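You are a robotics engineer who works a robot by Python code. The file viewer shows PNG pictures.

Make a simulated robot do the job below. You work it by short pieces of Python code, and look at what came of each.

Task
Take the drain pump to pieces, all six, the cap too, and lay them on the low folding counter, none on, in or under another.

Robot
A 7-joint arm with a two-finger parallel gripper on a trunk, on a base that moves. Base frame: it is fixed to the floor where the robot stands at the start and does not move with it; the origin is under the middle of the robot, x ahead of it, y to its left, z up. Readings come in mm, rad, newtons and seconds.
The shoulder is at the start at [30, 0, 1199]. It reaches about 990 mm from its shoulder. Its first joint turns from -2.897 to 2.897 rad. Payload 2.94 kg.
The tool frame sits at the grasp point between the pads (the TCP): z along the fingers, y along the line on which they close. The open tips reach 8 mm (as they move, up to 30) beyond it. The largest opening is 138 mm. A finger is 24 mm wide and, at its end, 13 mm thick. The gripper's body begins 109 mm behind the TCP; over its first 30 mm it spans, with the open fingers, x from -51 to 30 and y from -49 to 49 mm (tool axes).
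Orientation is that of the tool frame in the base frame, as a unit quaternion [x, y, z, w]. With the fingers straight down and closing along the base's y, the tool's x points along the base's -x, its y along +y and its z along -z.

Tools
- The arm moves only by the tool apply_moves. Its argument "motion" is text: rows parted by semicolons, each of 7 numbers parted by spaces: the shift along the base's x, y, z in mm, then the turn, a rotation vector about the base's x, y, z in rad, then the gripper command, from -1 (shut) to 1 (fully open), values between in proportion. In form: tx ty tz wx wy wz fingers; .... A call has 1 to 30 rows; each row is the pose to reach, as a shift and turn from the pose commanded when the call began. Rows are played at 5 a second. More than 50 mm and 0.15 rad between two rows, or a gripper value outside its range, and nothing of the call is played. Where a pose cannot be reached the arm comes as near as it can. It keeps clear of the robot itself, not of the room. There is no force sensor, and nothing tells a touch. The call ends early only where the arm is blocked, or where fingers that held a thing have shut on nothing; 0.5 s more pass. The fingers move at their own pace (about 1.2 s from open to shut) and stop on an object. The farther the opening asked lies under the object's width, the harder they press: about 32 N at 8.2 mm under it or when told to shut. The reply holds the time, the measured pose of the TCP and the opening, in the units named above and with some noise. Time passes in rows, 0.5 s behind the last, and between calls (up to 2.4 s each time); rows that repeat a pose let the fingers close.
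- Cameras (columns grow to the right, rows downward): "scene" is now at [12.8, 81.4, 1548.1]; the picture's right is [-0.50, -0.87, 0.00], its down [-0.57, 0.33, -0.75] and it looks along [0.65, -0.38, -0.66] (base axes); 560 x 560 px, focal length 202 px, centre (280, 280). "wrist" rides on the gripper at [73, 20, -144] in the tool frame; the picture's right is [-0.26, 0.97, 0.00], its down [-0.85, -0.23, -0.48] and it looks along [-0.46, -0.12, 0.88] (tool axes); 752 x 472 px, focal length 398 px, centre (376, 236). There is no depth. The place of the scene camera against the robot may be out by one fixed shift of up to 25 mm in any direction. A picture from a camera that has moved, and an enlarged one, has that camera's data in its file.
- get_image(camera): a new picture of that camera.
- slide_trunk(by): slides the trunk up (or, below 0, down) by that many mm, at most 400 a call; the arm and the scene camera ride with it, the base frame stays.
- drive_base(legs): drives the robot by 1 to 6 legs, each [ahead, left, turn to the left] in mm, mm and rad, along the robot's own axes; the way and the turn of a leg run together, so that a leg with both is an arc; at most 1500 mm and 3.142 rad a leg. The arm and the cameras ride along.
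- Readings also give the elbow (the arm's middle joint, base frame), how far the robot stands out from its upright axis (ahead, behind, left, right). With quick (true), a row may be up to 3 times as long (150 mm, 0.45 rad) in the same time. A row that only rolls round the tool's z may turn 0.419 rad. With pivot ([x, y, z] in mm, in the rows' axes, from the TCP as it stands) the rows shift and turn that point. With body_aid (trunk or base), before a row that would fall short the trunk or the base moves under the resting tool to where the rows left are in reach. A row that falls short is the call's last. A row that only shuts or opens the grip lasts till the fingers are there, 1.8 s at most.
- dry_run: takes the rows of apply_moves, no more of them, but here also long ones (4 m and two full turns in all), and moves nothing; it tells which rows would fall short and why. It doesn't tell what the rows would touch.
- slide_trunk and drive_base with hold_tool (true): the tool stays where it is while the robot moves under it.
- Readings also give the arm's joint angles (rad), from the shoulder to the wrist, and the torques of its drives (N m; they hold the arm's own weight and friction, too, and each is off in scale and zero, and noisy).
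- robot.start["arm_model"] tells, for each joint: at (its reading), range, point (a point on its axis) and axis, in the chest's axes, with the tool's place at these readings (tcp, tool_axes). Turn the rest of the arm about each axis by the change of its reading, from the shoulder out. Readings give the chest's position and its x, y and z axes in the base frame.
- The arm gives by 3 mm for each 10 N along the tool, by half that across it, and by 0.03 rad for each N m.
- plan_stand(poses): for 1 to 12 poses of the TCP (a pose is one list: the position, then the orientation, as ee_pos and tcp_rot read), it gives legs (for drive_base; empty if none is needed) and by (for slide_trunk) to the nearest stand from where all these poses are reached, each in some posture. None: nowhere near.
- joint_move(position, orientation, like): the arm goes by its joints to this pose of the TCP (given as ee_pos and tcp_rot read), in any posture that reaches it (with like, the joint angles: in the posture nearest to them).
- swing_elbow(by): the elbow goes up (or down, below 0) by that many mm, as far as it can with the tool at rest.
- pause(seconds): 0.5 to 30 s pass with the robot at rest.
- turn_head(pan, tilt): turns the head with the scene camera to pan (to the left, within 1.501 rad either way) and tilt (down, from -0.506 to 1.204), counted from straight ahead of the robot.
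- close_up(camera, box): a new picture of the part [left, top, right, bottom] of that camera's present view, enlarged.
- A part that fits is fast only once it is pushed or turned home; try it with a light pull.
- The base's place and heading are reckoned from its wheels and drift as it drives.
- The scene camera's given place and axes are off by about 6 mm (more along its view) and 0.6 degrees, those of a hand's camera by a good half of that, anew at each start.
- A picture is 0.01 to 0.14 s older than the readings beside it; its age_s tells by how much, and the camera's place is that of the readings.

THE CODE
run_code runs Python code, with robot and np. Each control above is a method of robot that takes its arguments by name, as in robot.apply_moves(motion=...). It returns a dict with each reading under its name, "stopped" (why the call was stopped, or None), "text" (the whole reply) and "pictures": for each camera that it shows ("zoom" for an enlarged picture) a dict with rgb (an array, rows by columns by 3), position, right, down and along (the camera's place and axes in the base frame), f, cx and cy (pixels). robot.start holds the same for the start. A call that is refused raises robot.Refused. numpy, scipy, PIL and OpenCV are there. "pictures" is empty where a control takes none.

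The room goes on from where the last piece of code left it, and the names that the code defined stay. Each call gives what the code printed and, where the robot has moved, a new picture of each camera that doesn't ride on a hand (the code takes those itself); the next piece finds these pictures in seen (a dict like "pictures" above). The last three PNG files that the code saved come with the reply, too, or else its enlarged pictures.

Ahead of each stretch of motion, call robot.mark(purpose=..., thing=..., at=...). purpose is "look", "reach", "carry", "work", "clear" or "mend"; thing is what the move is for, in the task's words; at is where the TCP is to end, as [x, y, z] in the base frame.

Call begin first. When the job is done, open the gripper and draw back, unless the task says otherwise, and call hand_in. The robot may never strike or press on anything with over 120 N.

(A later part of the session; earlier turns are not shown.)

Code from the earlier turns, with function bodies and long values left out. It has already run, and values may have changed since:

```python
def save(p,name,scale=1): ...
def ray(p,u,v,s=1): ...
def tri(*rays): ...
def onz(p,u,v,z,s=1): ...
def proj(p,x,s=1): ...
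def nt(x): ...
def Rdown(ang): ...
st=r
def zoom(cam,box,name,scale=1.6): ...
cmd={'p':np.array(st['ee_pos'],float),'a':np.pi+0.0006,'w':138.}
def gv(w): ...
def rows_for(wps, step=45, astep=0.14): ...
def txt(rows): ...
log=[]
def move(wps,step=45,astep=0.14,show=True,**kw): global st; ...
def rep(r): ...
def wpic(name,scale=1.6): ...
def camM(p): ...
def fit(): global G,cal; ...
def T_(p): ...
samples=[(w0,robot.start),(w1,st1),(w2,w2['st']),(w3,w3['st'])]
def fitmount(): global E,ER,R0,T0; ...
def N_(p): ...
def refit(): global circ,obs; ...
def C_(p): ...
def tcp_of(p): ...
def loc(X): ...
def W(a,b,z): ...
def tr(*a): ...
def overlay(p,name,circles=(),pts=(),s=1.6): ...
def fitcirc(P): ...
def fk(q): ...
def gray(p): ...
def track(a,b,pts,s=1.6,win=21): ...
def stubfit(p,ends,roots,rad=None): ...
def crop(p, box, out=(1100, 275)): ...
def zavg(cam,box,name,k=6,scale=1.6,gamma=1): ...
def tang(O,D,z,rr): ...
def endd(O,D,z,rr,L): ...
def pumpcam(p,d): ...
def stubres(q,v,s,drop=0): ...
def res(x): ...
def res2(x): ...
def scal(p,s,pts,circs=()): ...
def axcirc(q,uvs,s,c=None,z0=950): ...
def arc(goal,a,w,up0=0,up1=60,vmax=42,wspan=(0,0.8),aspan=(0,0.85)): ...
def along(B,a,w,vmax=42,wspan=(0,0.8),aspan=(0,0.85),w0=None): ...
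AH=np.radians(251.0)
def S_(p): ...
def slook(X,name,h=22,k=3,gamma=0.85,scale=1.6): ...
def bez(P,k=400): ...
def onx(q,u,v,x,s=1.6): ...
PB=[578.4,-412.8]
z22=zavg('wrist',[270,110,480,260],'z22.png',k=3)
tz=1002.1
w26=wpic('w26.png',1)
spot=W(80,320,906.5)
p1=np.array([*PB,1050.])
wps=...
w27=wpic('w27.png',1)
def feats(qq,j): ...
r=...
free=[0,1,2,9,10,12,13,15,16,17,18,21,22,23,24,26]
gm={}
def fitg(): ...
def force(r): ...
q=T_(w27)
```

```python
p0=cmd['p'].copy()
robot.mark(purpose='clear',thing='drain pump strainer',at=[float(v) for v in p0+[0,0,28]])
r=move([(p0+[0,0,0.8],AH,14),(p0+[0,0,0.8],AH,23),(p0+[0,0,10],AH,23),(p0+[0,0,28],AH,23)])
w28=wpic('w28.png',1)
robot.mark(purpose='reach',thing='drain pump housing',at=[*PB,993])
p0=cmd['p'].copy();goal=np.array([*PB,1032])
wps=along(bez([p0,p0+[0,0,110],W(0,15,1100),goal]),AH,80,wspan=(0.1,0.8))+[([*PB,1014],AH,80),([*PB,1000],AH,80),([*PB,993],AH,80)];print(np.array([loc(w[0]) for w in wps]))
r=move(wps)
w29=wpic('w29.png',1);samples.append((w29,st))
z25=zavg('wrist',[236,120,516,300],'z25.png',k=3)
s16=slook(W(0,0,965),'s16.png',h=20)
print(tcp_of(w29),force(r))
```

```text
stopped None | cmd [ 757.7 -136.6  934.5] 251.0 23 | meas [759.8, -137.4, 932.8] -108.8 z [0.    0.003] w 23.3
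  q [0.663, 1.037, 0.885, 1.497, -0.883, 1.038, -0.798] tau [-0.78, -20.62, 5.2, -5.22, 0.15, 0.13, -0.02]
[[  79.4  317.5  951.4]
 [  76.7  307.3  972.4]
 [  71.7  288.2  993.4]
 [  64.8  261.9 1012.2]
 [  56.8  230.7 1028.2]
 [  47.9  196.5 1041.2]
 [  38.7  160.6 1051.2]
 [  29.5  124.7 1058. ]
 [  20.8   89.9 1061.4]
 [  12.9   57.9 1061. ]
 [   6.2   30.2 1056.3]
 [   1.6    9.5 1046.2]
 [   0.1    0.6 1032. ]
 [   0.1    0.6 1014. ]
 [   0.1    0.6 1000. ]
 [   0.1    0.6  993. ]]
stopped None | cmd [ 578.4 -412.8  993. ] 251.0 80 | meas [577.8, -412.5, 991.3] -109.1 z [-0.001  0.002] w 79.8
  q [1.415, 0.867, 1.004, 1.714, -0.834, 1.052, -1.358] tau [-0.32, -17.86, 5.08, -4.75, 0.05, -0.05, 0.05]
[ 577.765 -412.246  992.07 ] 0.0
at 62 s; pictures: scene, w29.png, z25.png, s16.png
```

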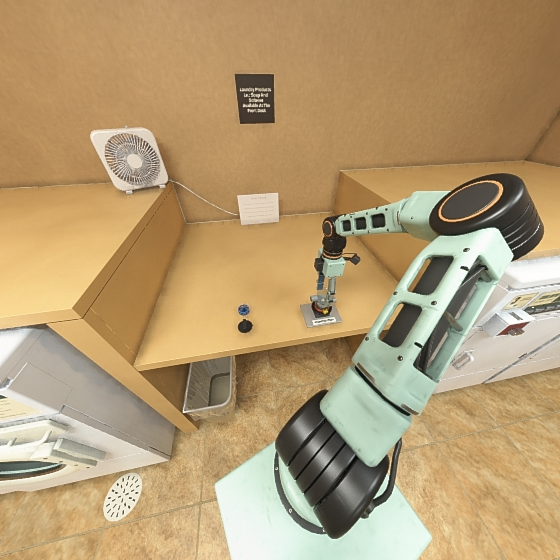

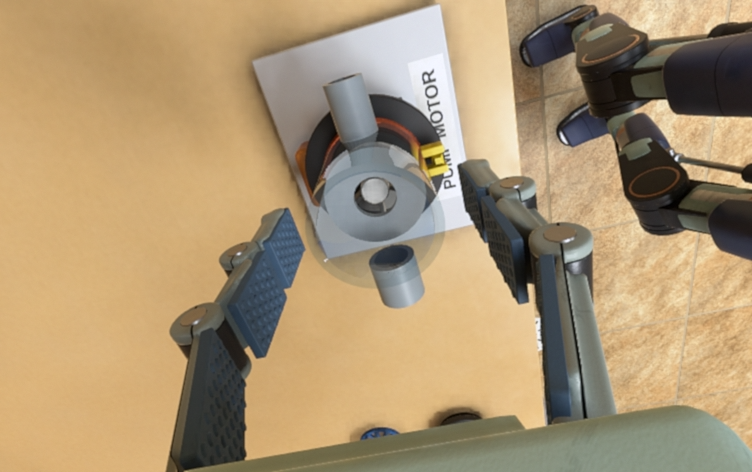

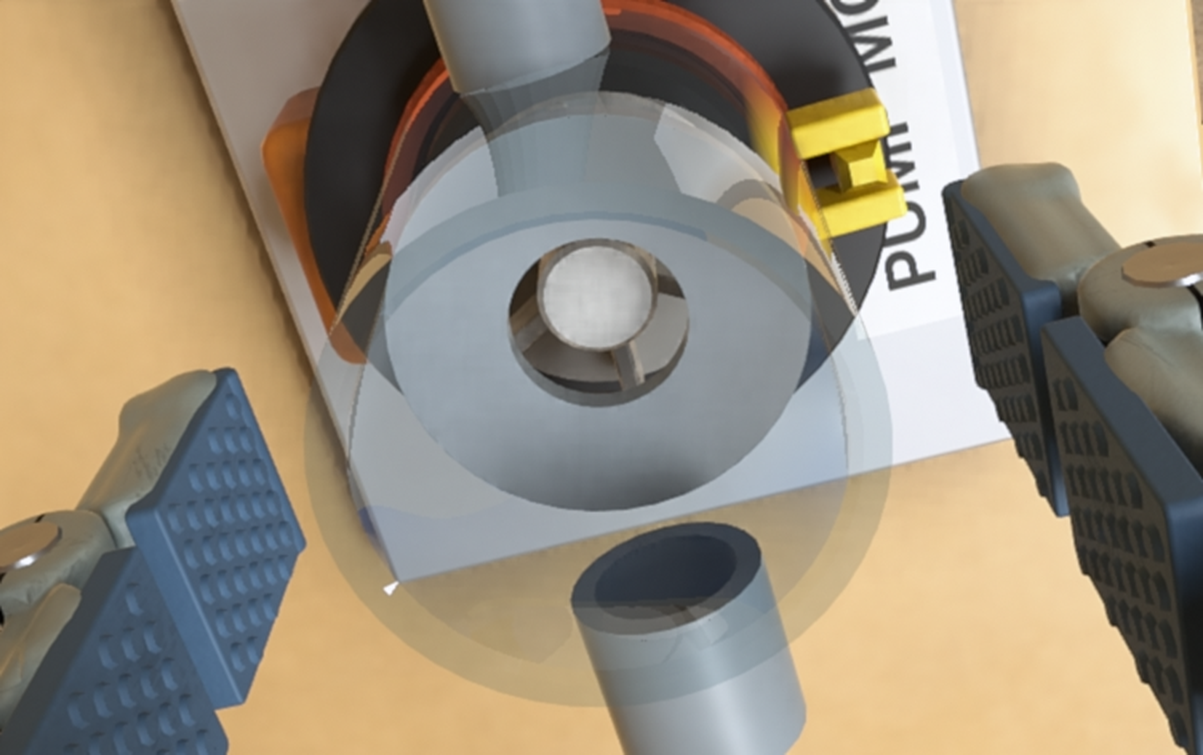

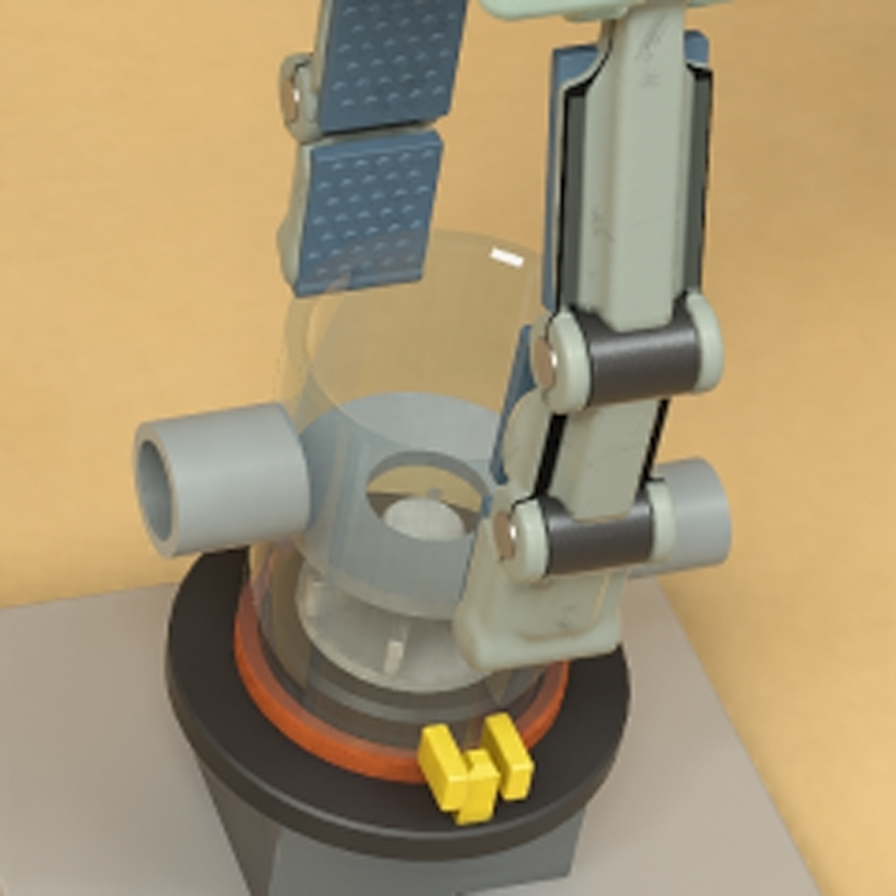

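```python
def toolvec(x,y):
    a=cmd['a'];return np.array([np.cos(a)*x+np.sin(a)*y,np.sin(a)*x-np.cos(a)*y,0])
q=T_(z25);c,rad,e=fitcirc([onz(q,u,v,991.7-990,1.6) for u,v in [(304,450),(892,445),(598,707),(598,185)]]);print(c,rad,e)
print(fitcirc([onz(q,u,v,991.7-953,1.6) for u,v in [(385,315),(812,315),(598,511),(598,114)]]))
pg=cmd['p']+toolvec(*c)*0.6
r=move([(pg,AH,64),(pg,AH,44)]);zg_h=r['ee_pos'][2];print(force(r))
robot.mark(purpose='carry',thing='drain pump housing',at=[float(v) for v in W(95,195,937)])
r=move([(pg+[0,0,4],AH,44),(pg+[0,0,10],AH,44),(pg+[0,0,20],AH,44),(pg+[0,0,36],AH,44),(pg+[0,0,54],AH,44)]);print(force(r))
w30=wpic('w30.png',1);samples.append((w30,st))
s17=slook(W(0,0,965),'s17.png',h=24)
s18=slook(W(0,0,920),'s18.png',h=13,k=5,gamma=0.7)
```

```text
[ 0.94 -0.61] 28.87 0.05
(array([ 0.81, -0.63]), np.float64(25.21), np.float64(0.0))
stopped None | cmd [ 578.6 -413.5  993. ] 251.0 44 | meas [579.4, -413.0, 992.7] -109.1 z [-0.001  0.002] w 58.9
  q [1.414, 0.869, 1.004, 1.709, -0.834, 1.054, -1.361] tau [-0.59, -17.74, 4.67, -4.47, 0.05, 0.04, 0.0]
0.9
stopped None | cmd [ 578.6 -413.5 1047. ] 251.0 44 | meas [578.7, -414.5, 1047.6] -109.0 z [-0.001  0.002] w 58.9
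  q [1.449, 0.789, 1.063, 1.672, -0.749, 1.145, -1.417] tau [-0.97, -16.32, 4.62, -6.21, 0.03, 0.12, 0.06]
0.7
at 65 s; pictures: scene, w30.png, s17.png, s18.png
```

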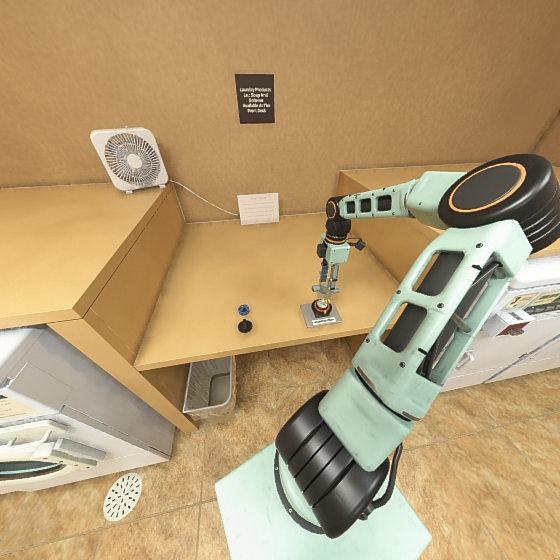

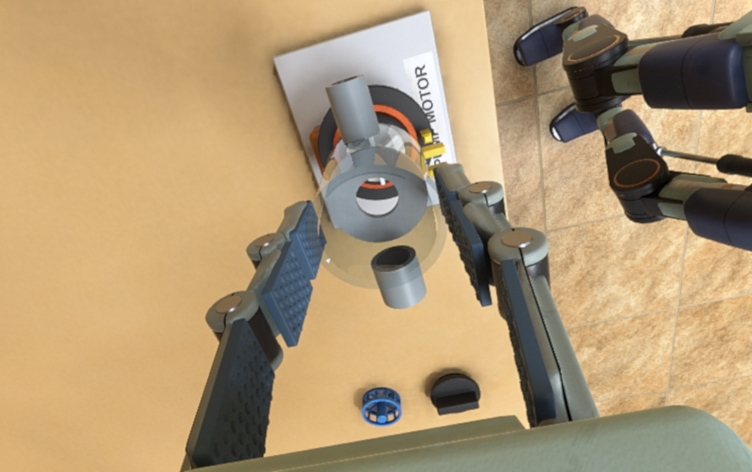

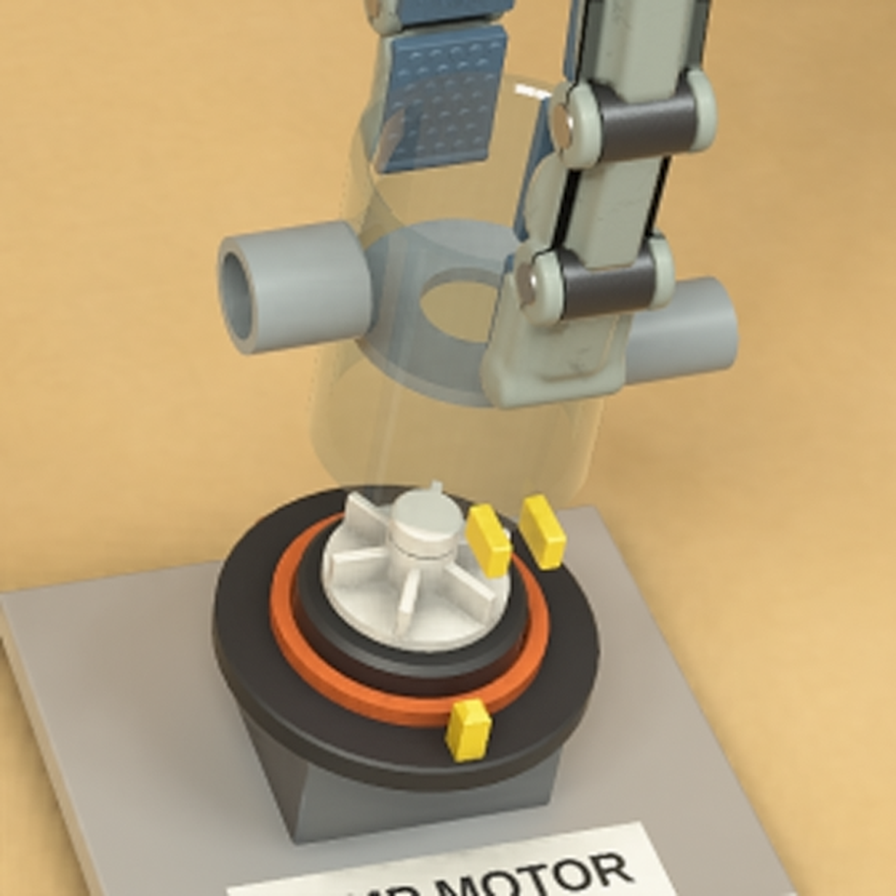

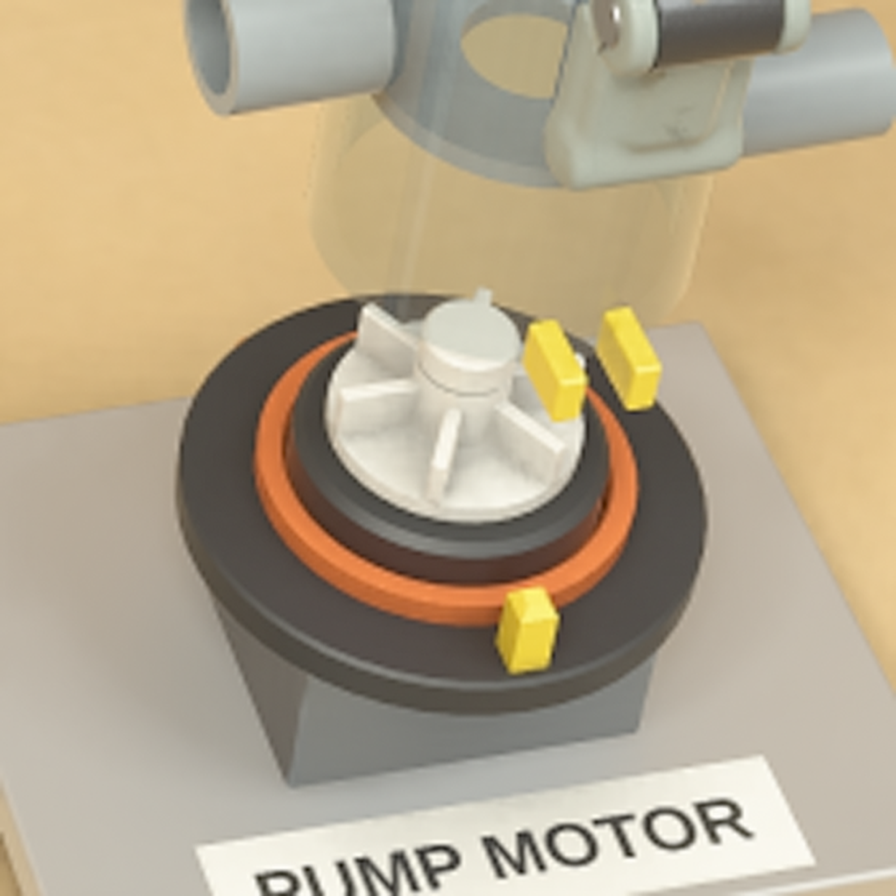

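```python
spot=W(85,195,937)
p0=cmd['p'].copy()
wps=along(bez([p0,W(35,80,1055),spot+[0,0,100],spot+[0,0,12]]),AH,44)+[(spot+[0,0,4],AH,44),(spot,AH,44)]
print(np.array([loc(w[0]) for w in wps]))
r=move(wps);print(force(r))
if force(r)<2:
    r=move([(spot-[0,0,2.5],AH,44)]);print(force(r))
w31=wpic('w31.png',1);print(tcp_of(w31))
s19=slook(spot-[0,0,45],'s19.png',h=22)
```

```text
[[   7.6   16.5 1048.2]
 [  18.    40.6 1048.7]
 [  30.8   70.1 1046.9]
 [  44.8  102.5 1041.5]
 [  58.9  135.  1031. ]
 [  71.4  163.7 1014.1]
 [  80.3  184.1  991. ]
 [  84.3  193.3  966.9]
 [  85.   195.   949. ]
 [  85.   195.   941. ]
 [  85.   195.   937. ]]
stopped None | cmd [ 721.8 -256.5  937. ] 251.0 44 | meas [723.3, -257.8, 936.9] -109.1 z [-0.001  0.002] w 58.9
  q [0.904, 1.023, 0.897, 1.532, -0.887, 1.035, -1.004] tau [-0.88, -19.68, 5.14, -4.9, 0.02, -0.04, 0.05]
0.8
stopped None | cmd [ 721.8 -256.5  934.5] 251.0 44 | meas [724.3, -258.5, 934.1] -109.1 z [-0.004  0.002] w 58.9
  q [0.901, 1.026, 0.894, 1.529, -0.888, 1.033, -1.002] tau [-0.8, -20.44, 4.93, -4.96, 0.04, -0.01, 0.01]
-0.1
[ 723.43  -257.498  935.338]
at 68 s; pictures: scene, w31.png, s19.png
```

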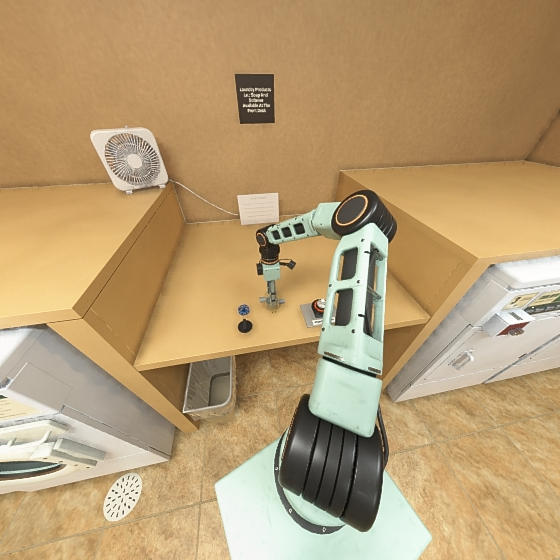

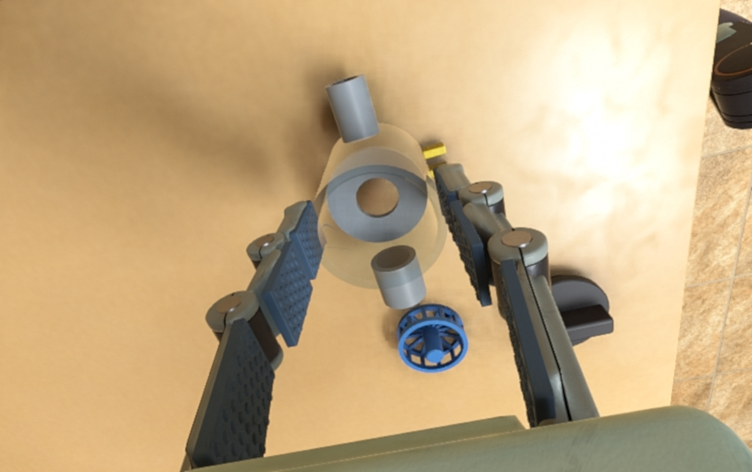

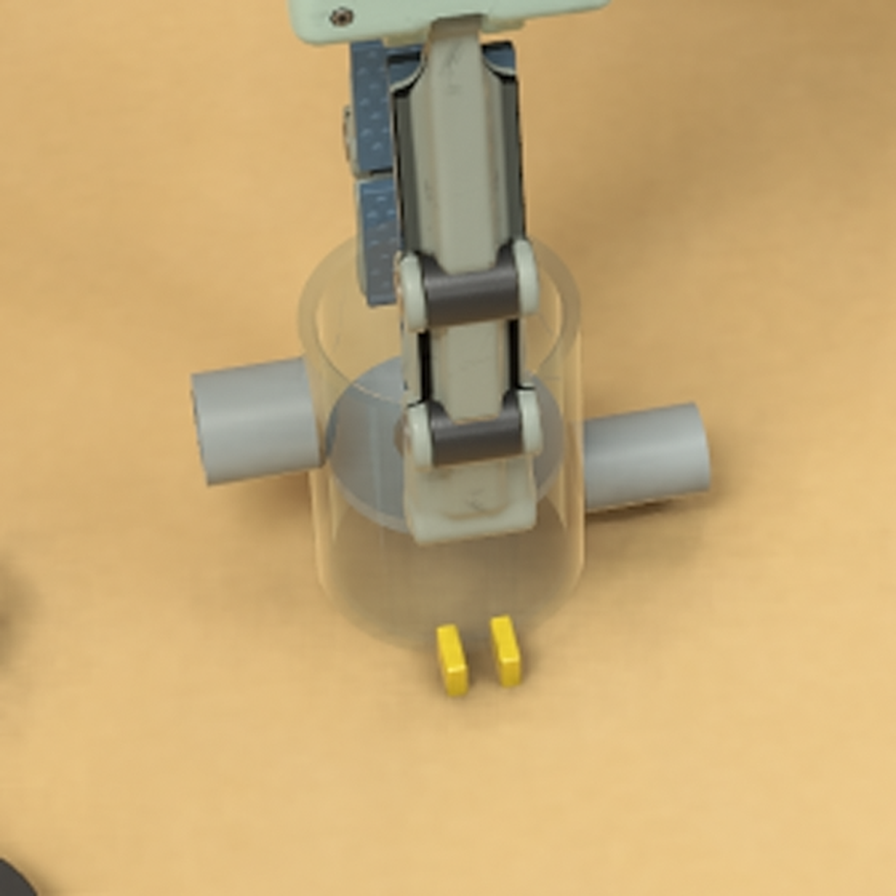

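```python
r=move([(cmd['p']-[0,0,3],AH,44)]);print(force(r))
w32=wpic('w32.png',1);print(tcp_of(w32))
s20=slook(spot-[0,0,45],'s20.png',h=22)
```

```text
stopped None | cmd [ 721.8 -256.5  931.5] 251.0 44 | meas [724.3, -258.5, 934.1] -109.1 z [-0.001  0.002] w 58.9
  q [0.899, 1.028, 0.894, 1.527, -0.888, 1.035, -1.004] tau [-1.28, -16.65, 3.35, -3.66, 0.05, -0.27, -0.07]
7.4
[ 723.474 -257.411  935.344]
at 69 s; pictures: scene, w32.png, s20.png
```

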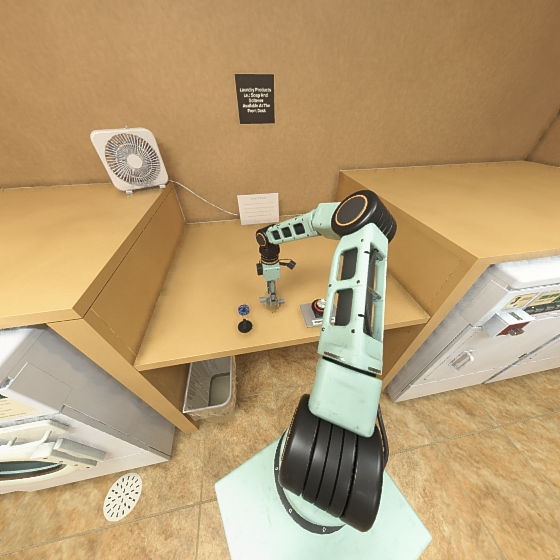

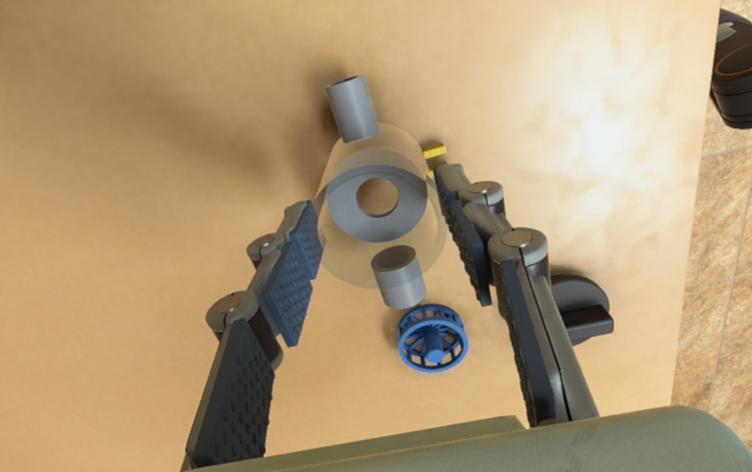

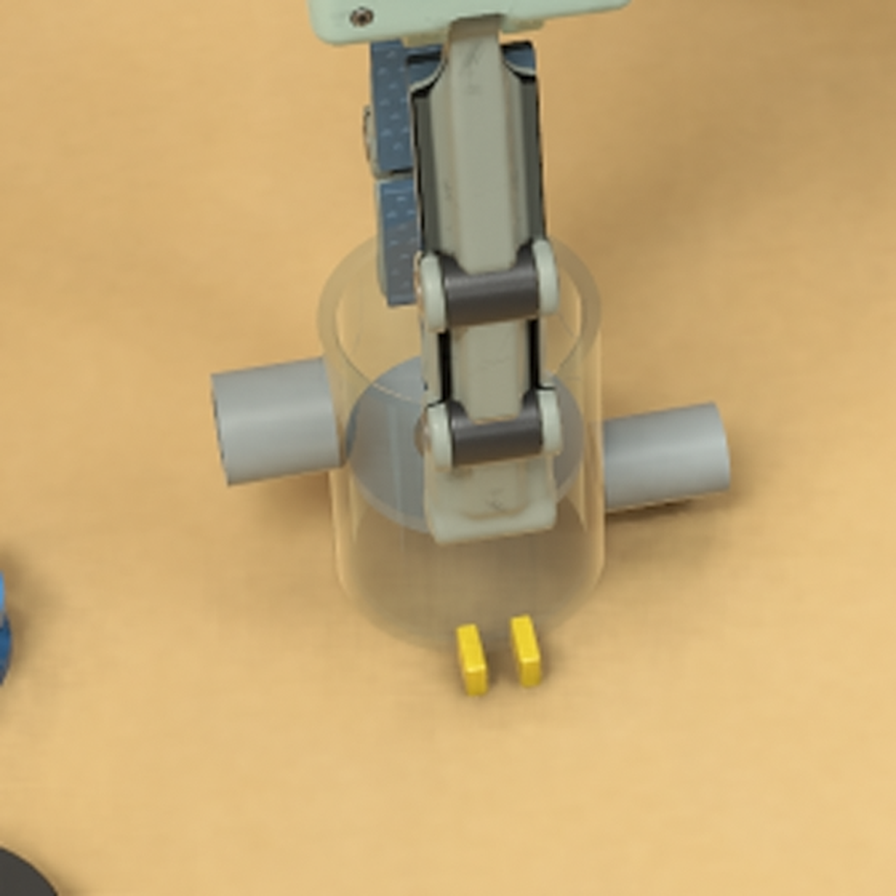

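```python
q,_=scal(S_(s18),1.6,dict(lbl=(196,847),lbr=(763,756)),[(W(0,0,G['flaz']),G['flar'],[(177,470),(708,515),(470,690),(400,293)])])
print('hub top',axcirc(q,[(421,335),(520,340),(470,299),(472,374)],1.6))
print('disc',axcirc(q,[(327,420),(585,445),(470,520)],1.6))
print('spigot',axcirc(q,[(292,425),(611,460),(465,555)],1.6))
print('ring top outer',axcirc(q,[(255,450),(638,485),(465,607)],1.6))
print('ring top inner',axcirc(q,[(284,450),(610,485),(465,585)],1.6))
print('ring bot outer',axcirc(q,[(255,470),(636,505),(465,626)],1.6))
p0=cmd['p'].copy()
robot.mark(purpose='clear',thing='drain pump housing',at=[float(v) for v in p0+[0,0,48]])
r=move([(p0+[0,0,2],AH,62),(p0+[0,0,2],AH,78),(p0+[0,0,20],AH,78),(p0+[0,0,48],AH,78)])
robot.mark(purpose='reach',thing='drain pump impeller',at=[*PB,965])
p0=cmd['p'].copy();goal=np.array([*PB,988])
wps=along(bez([p0,p0+[0,0,35],W(0,15,1030),goal]),AH,27,wspan=(0.1,0.85));print(np.array([loc(w[0]) for w in wps]))
r=move(wps)
w33=wpic('w33.png',1);samples.append((w33,st))
z26=zavg('wrist',[256,95,496,255],'z26.png',k=3)
s21=slook(W(0,0,935),'s21.png',h=14,k=5,gamma=1)
print(tcp_of(w33),force(r))
```

```text
scene cal [ 1.429 -3.097  3.676  0.004  0.004  0.002] 0.6183769103851381
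hub top (array([944.3,   7.8]), array([-0. , -0.3,  0.2,  0.1]))
disc (array([924.5,  20.3]), array([-0.2,  0.1,  0.1]))
spigot (array([921.6,  25. ]), array([ 0.2, -0.1, -0. ]))
ring top outer (array([915.3,  30.1]), array([ 0.2, -0.1, -0.1]))
ring top inner (array([915.3,  25.6]), array([ 0., -0., -0.]))
ring bot outer (array([910.9,  30.1]), array([-0.3,  0.2,  0.1]))
stopped None | cmd [ 721.8 -256.5  979.5] 251.0 78 | meas [722.7, -259.3, 980.7] -109.1 z [-0.001  0.002] w 78.1
  q [0.932, 0.963, 0.953, 1.52, -0.845, 1.11, -1.028] tau [-1.28, -19.33, 4.7, -5.22, 0.15, 0.13, -0.04]
[[  80.3  185.   993.2]
 [  69.6  162.  1003. ]
 [  55.9  132.5 1009.4]
 [  41.    99.8 1012.8]
 [  26.2   66.8 1012.9]
 [  13.1   36.6 1009.2]
 [   3.5   12.6 1000.8]
 [   0.1    0.6  988. ]]
stopped None | cmd [ 578.4 -412.8  988. ] 251.0 27.0 | meas [577.7, -414.2, 986.8] -109.0 z [ 0.001 -0.002] w 27.2
  q [1.415, 0.874, 1.0, 1.717, -0.845, 1.042, -1.356] tau [-1.13, -17.93, 4.72, -4.43, 0.04, -0.02, 0.03]
[ 577.444 -413.376  989.524] 0.6
at 72 s; pictures: scene, w33.png, z26.png, s21.png
```

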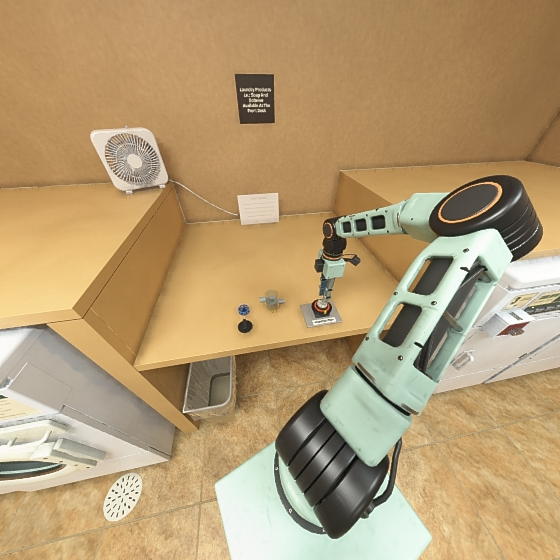

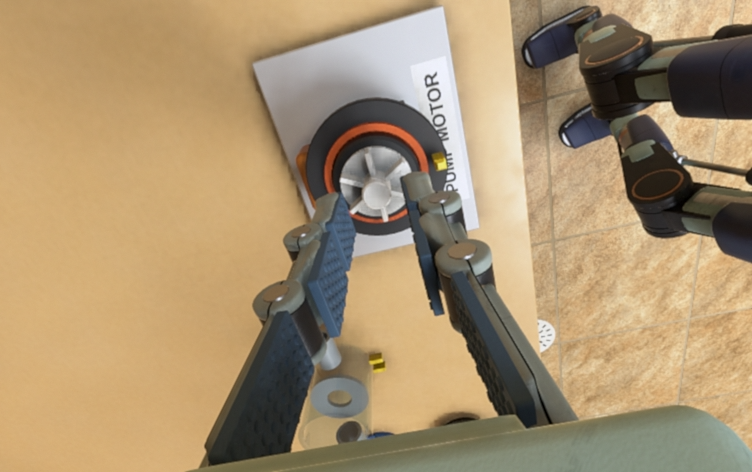

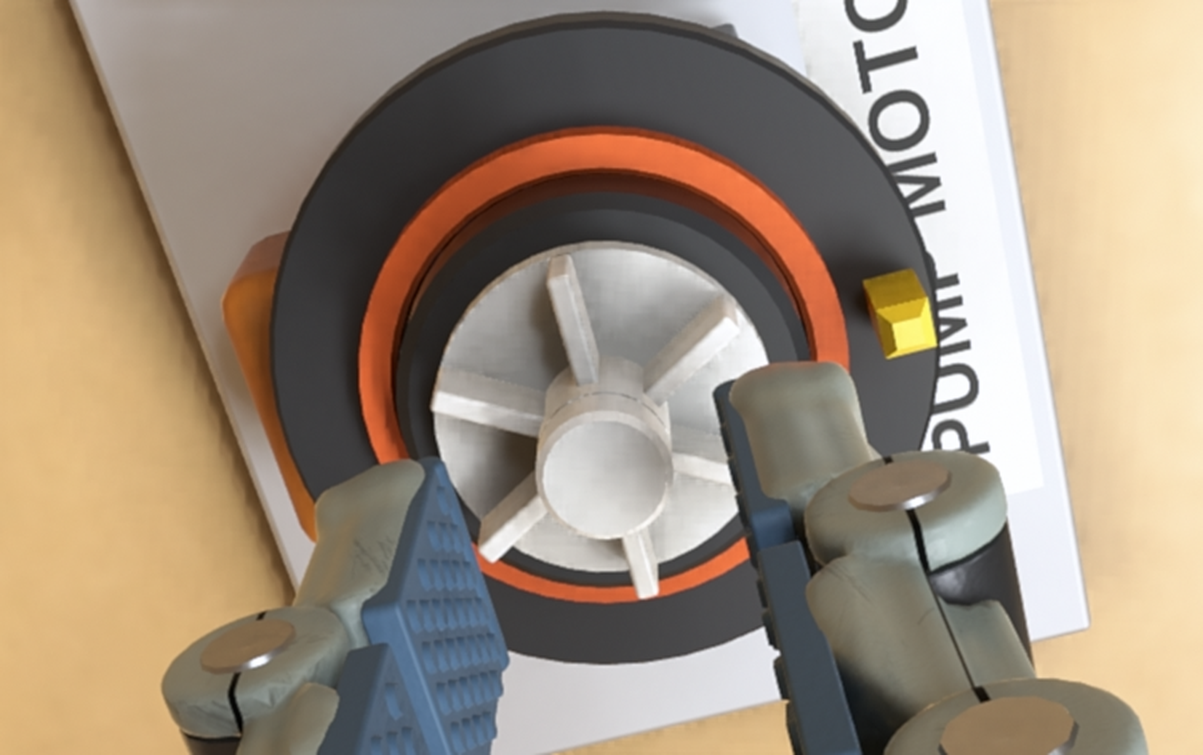

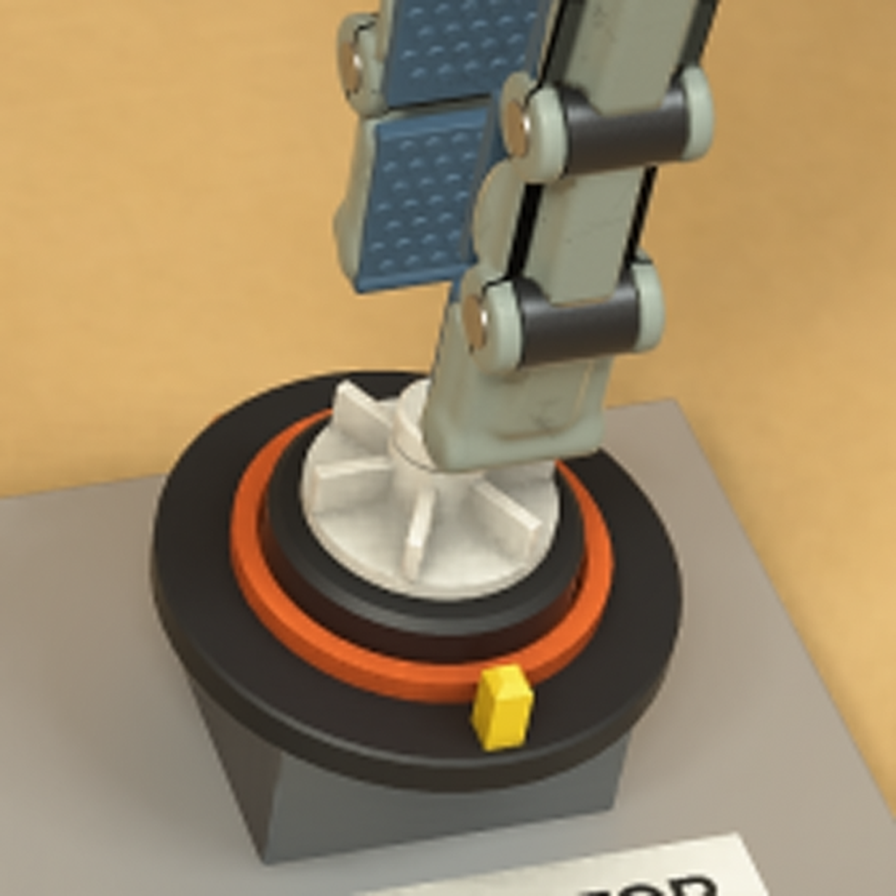

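```python
q=T_(z26);tz=988.2
c,rad,e=fitcirc([onz(q,u,v,tz-944,1.6) for u,v in [(536,476),(674,476),(605,541),(605,412)]]);print('hub',c,rad,e)
c2,rad,e=fitcirc([onz(q,u,v,tz-909.5,1.6) for u,v in [(272,340),(940,345),(605,664),(605,22)]]);print('flange',c2,rad,e)
print('ring',fitcirc([onz(q,u,v,tz-915.3,1.6) for u,v in [(359,365),(850,360),(605,603),(605,131)]]))
print('disc',fitcirc([onz(q,u,v,tz-925.5,1.6) for u,v in [(434,400),(766,358),(605,573),(605,244)]]))
print('vane tips',axcirc(dict(q),[(561,260),(733,323),(432,402),(648,597),(484,554)],1.6,np.array([*c2,0]),z0=50))
pg=cmd['p']+toolvec(*(c+c2)/2)*0.6;pg[2]=965.5
r=move([(pg+[0,0,10],AH,27),(pg+[0,0,3],AH,27),(pg,AH,27)]);print(force(r))
w34=wpic('w34.png',1);samples.append((w34,st))
z27=zavg('wrist',[256,115,496,275],'z27.png',k=3)
s22=slook(W(0,0,935),'s22.png',h=14,k=5,gamma=1)
print(tcp_of(w34))
```

```text
hub [-0.98 -0.35] 7.48 0.02
flange [-0.81 -0.09] 41.41 0.03
ring (array([-0.26, -0.14]), np.float64(29.86), np.float64(0.09))
disc (array([-0.84, -0.35]), np.float64(20.1), np.float64(0.24))
vane tips (array([55.1, 20.3]), array([ 0.9, -0.9, -0.2,  0.2, -0. ]))
stopped None | cmd [ 578.7 -412.3  965.5] 251.0 27 | meas [579.7, -413.9, 965.6] -109.0 z [ 0.001 -0.002] w 27.2
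  q [1.393, 0.904, 0.963, 1.724, -0.873, 1.002, -1.337] tau [-0.66, -17.93, 5.07, -4.49, 0.0, -0.02, 0.01]
0.5
[ 580.026 -413.646  965.631]
at 73 s; pictures: scene, w34.png, z27.png, s22.png
```

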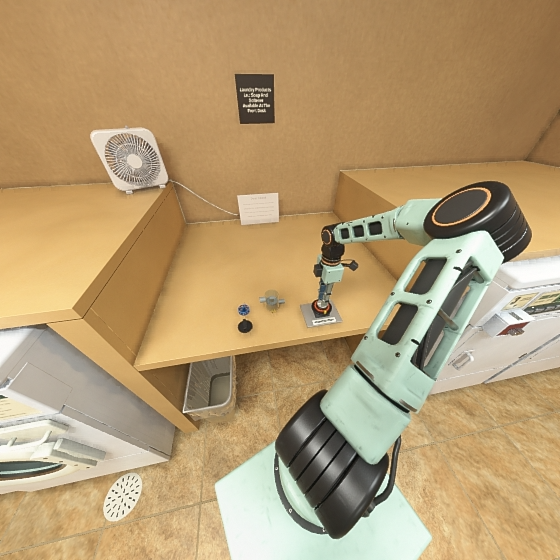

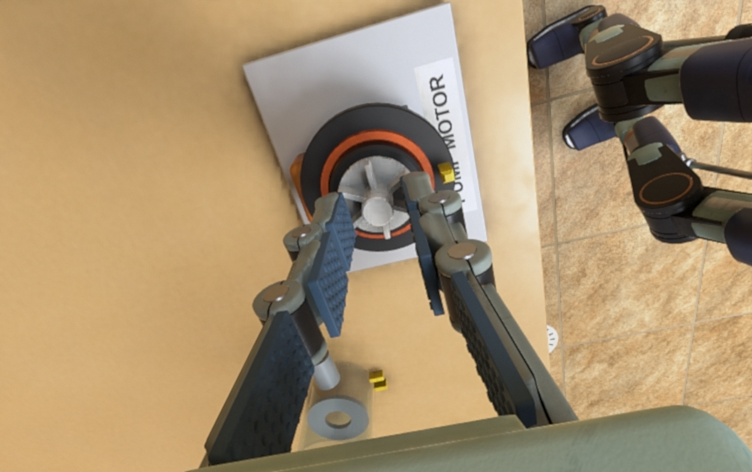

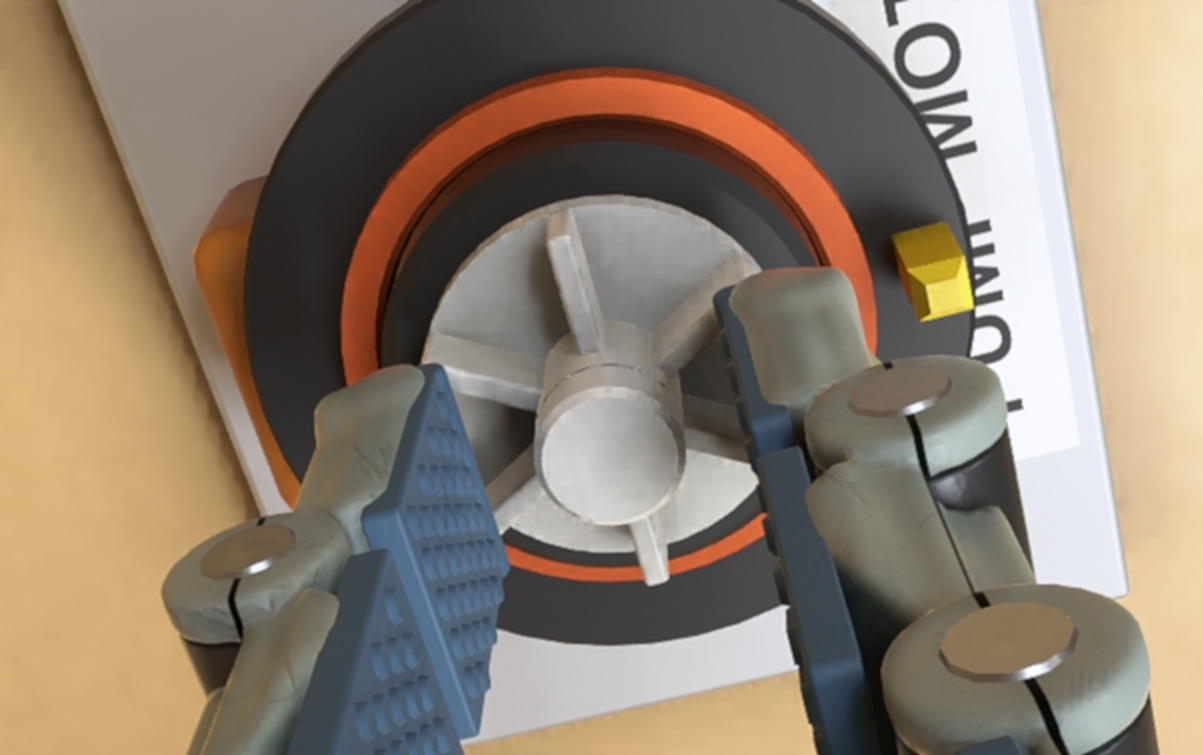

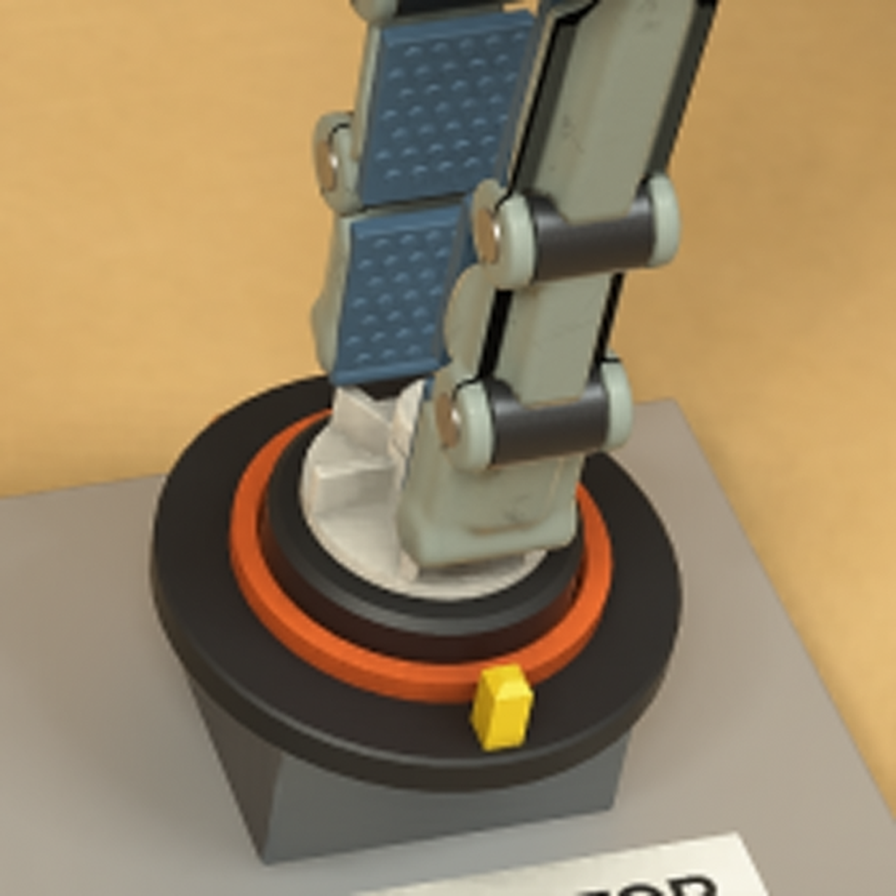

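```python
q=T_(z27);tz=965.6
print('hub',fitcirc([onz(q,u,v,tz-944,1.6) for u,v in [(534,455),(686,455),(610,526),(610,384)]]))
pg=cmd['p']-[0,0,1.5]
r=move([(pg,AH,19),(pg,AH,0)]);zg_i=r['ee_pos'][2];print(force(r))
robot.mark(purpose='work',thing='drain pump impeller',at=[float(v) for v in pg+[0,0,40]])
r=move([(pg+[0,0,6],AH,0,3)]);print(force(r))
w35=wpic('w35.png',1);samples.append((w35,st))
z28=zavg('wrist',[256,115,496,275],'z28.png',k=3)
s23=slook(W(0,0,935),'s23.png',h=14,k=5,gamma=1)
print(tcp_of(w35))
```

```text
hub (array([0.48, 0.49]), np.float64(7.47), np.float64(0.09))
stopped None | cmd [ 578.7 -412.3  964. ] 251.0 0 | meas [579.2, -413.6, 963.1] -109.0 z [-0.002 -0.001] w 15.0
  q [1.389, 0.908, 0.96, 1.721, -0.874, 1.004, -1.337] tau [-0.59, -18.42, 5.29, -6.08, -0.06, -0.5, -0.03]
-1.6
stopped None | cmd [ 578.7 -412.3  970. ] 251.0 0 | meas [579.7, -414.0, 970.5] -109.0 z [0. 0.] w 15.0
  q [1.395, 0.897, 0.967, 1.721, -0.866, 1.009, -1.342] tau [-0.44, -18.68, 5.56, -5.41, 0.05, -0.42, 0.03]
-1.8
[ 580.087 -412.942  970.936]
at 75 s; pictures: scene, w35.png, z28.png, s23.png
```

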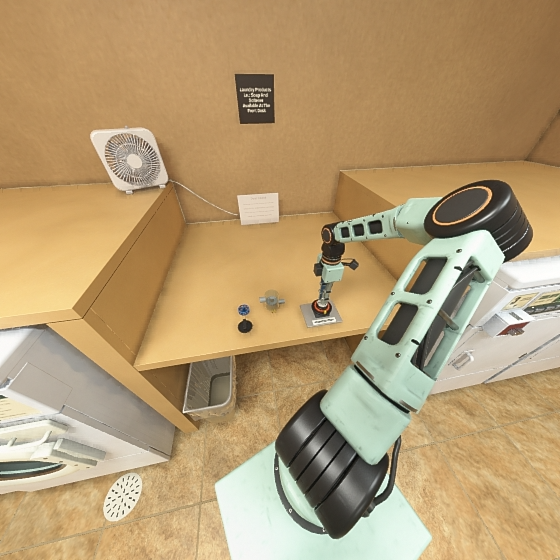

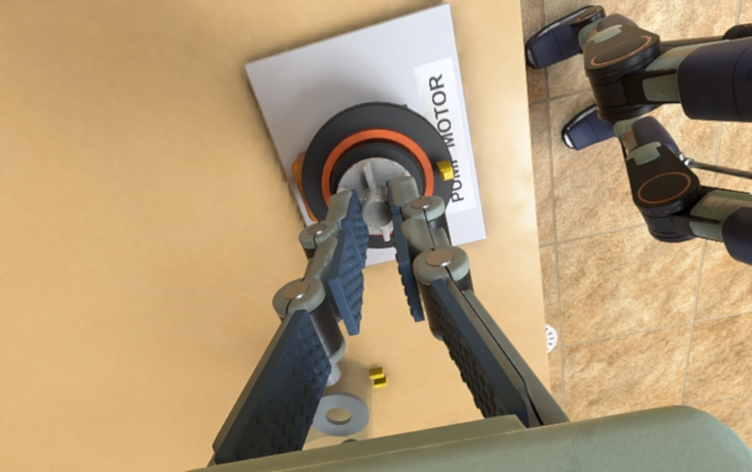

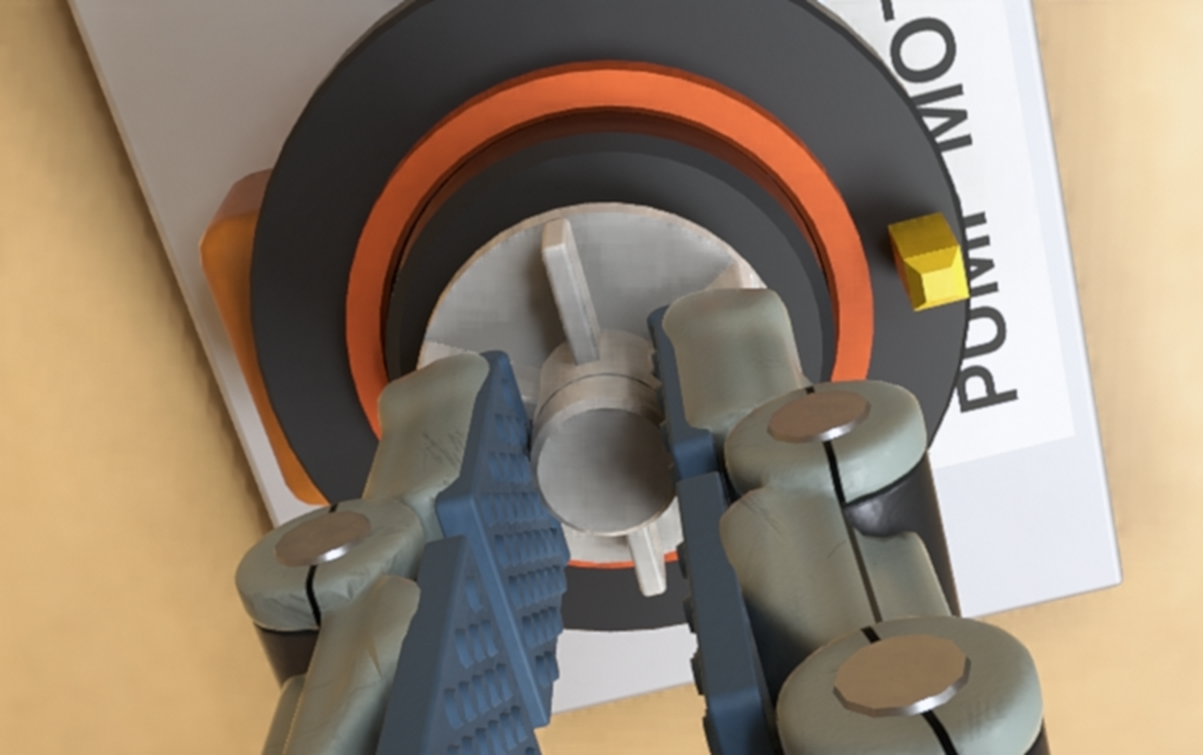

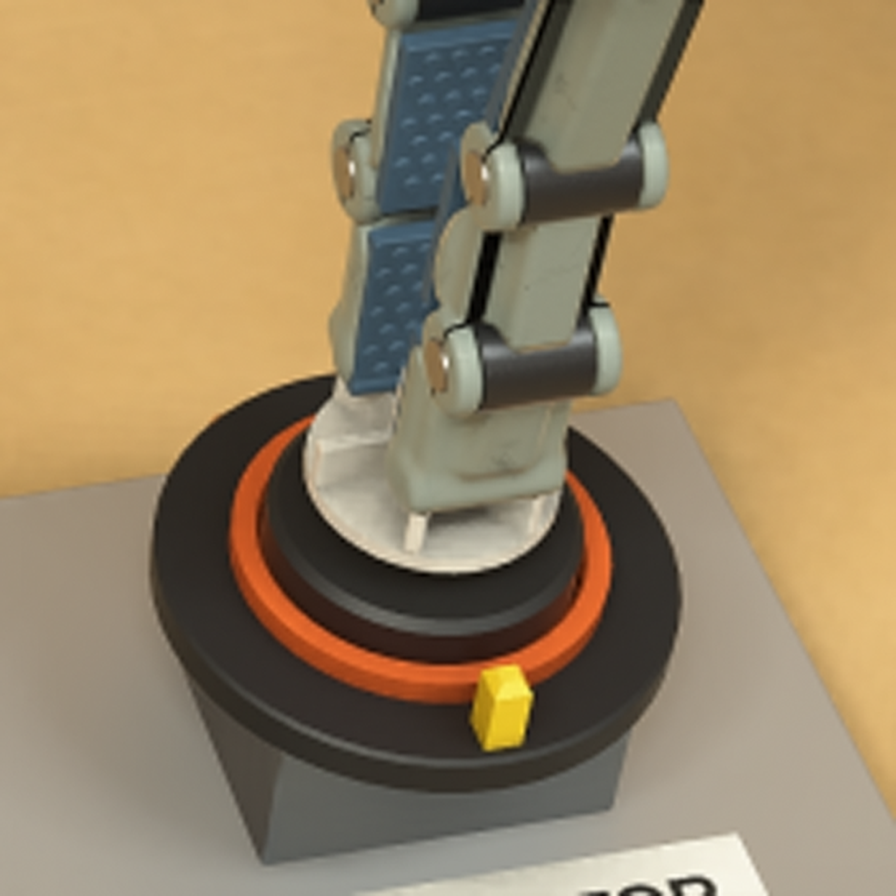

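```python
pg=pg+toolvec(0.3,0.7)
r=move([(pg+[0,0,28],AH,0,4)]);print(force(r))
w36=wpic('w36.png',1);samples.append((w36,st))
z29=zavg('wrist',[256,95,496,255],'z29.png',k=3)
s24=slook(W(0,0,935),'s24.png',h=14,k=5,gamma=0.75)
print(tcp_of(w36))
```

```text
stopped None | cmd [ 577.9 -412.4  992. ] 251.0 0 | meas [578.4, -413.3, 992.1] -109.0 z [ 0.001 -0.002] w 15.0
  q [1.412, 0.862, 0.993, 1.714, -0.829, 1.042, -1.365] tau [-1.14, -17.0, 4.64, -5.1, 0.18, 0.14, -0.08]
1.4
[ 578.745 -414.405  991.797]
at 76 s; pictures: scene, w36.png, z29.png, s24.png
```

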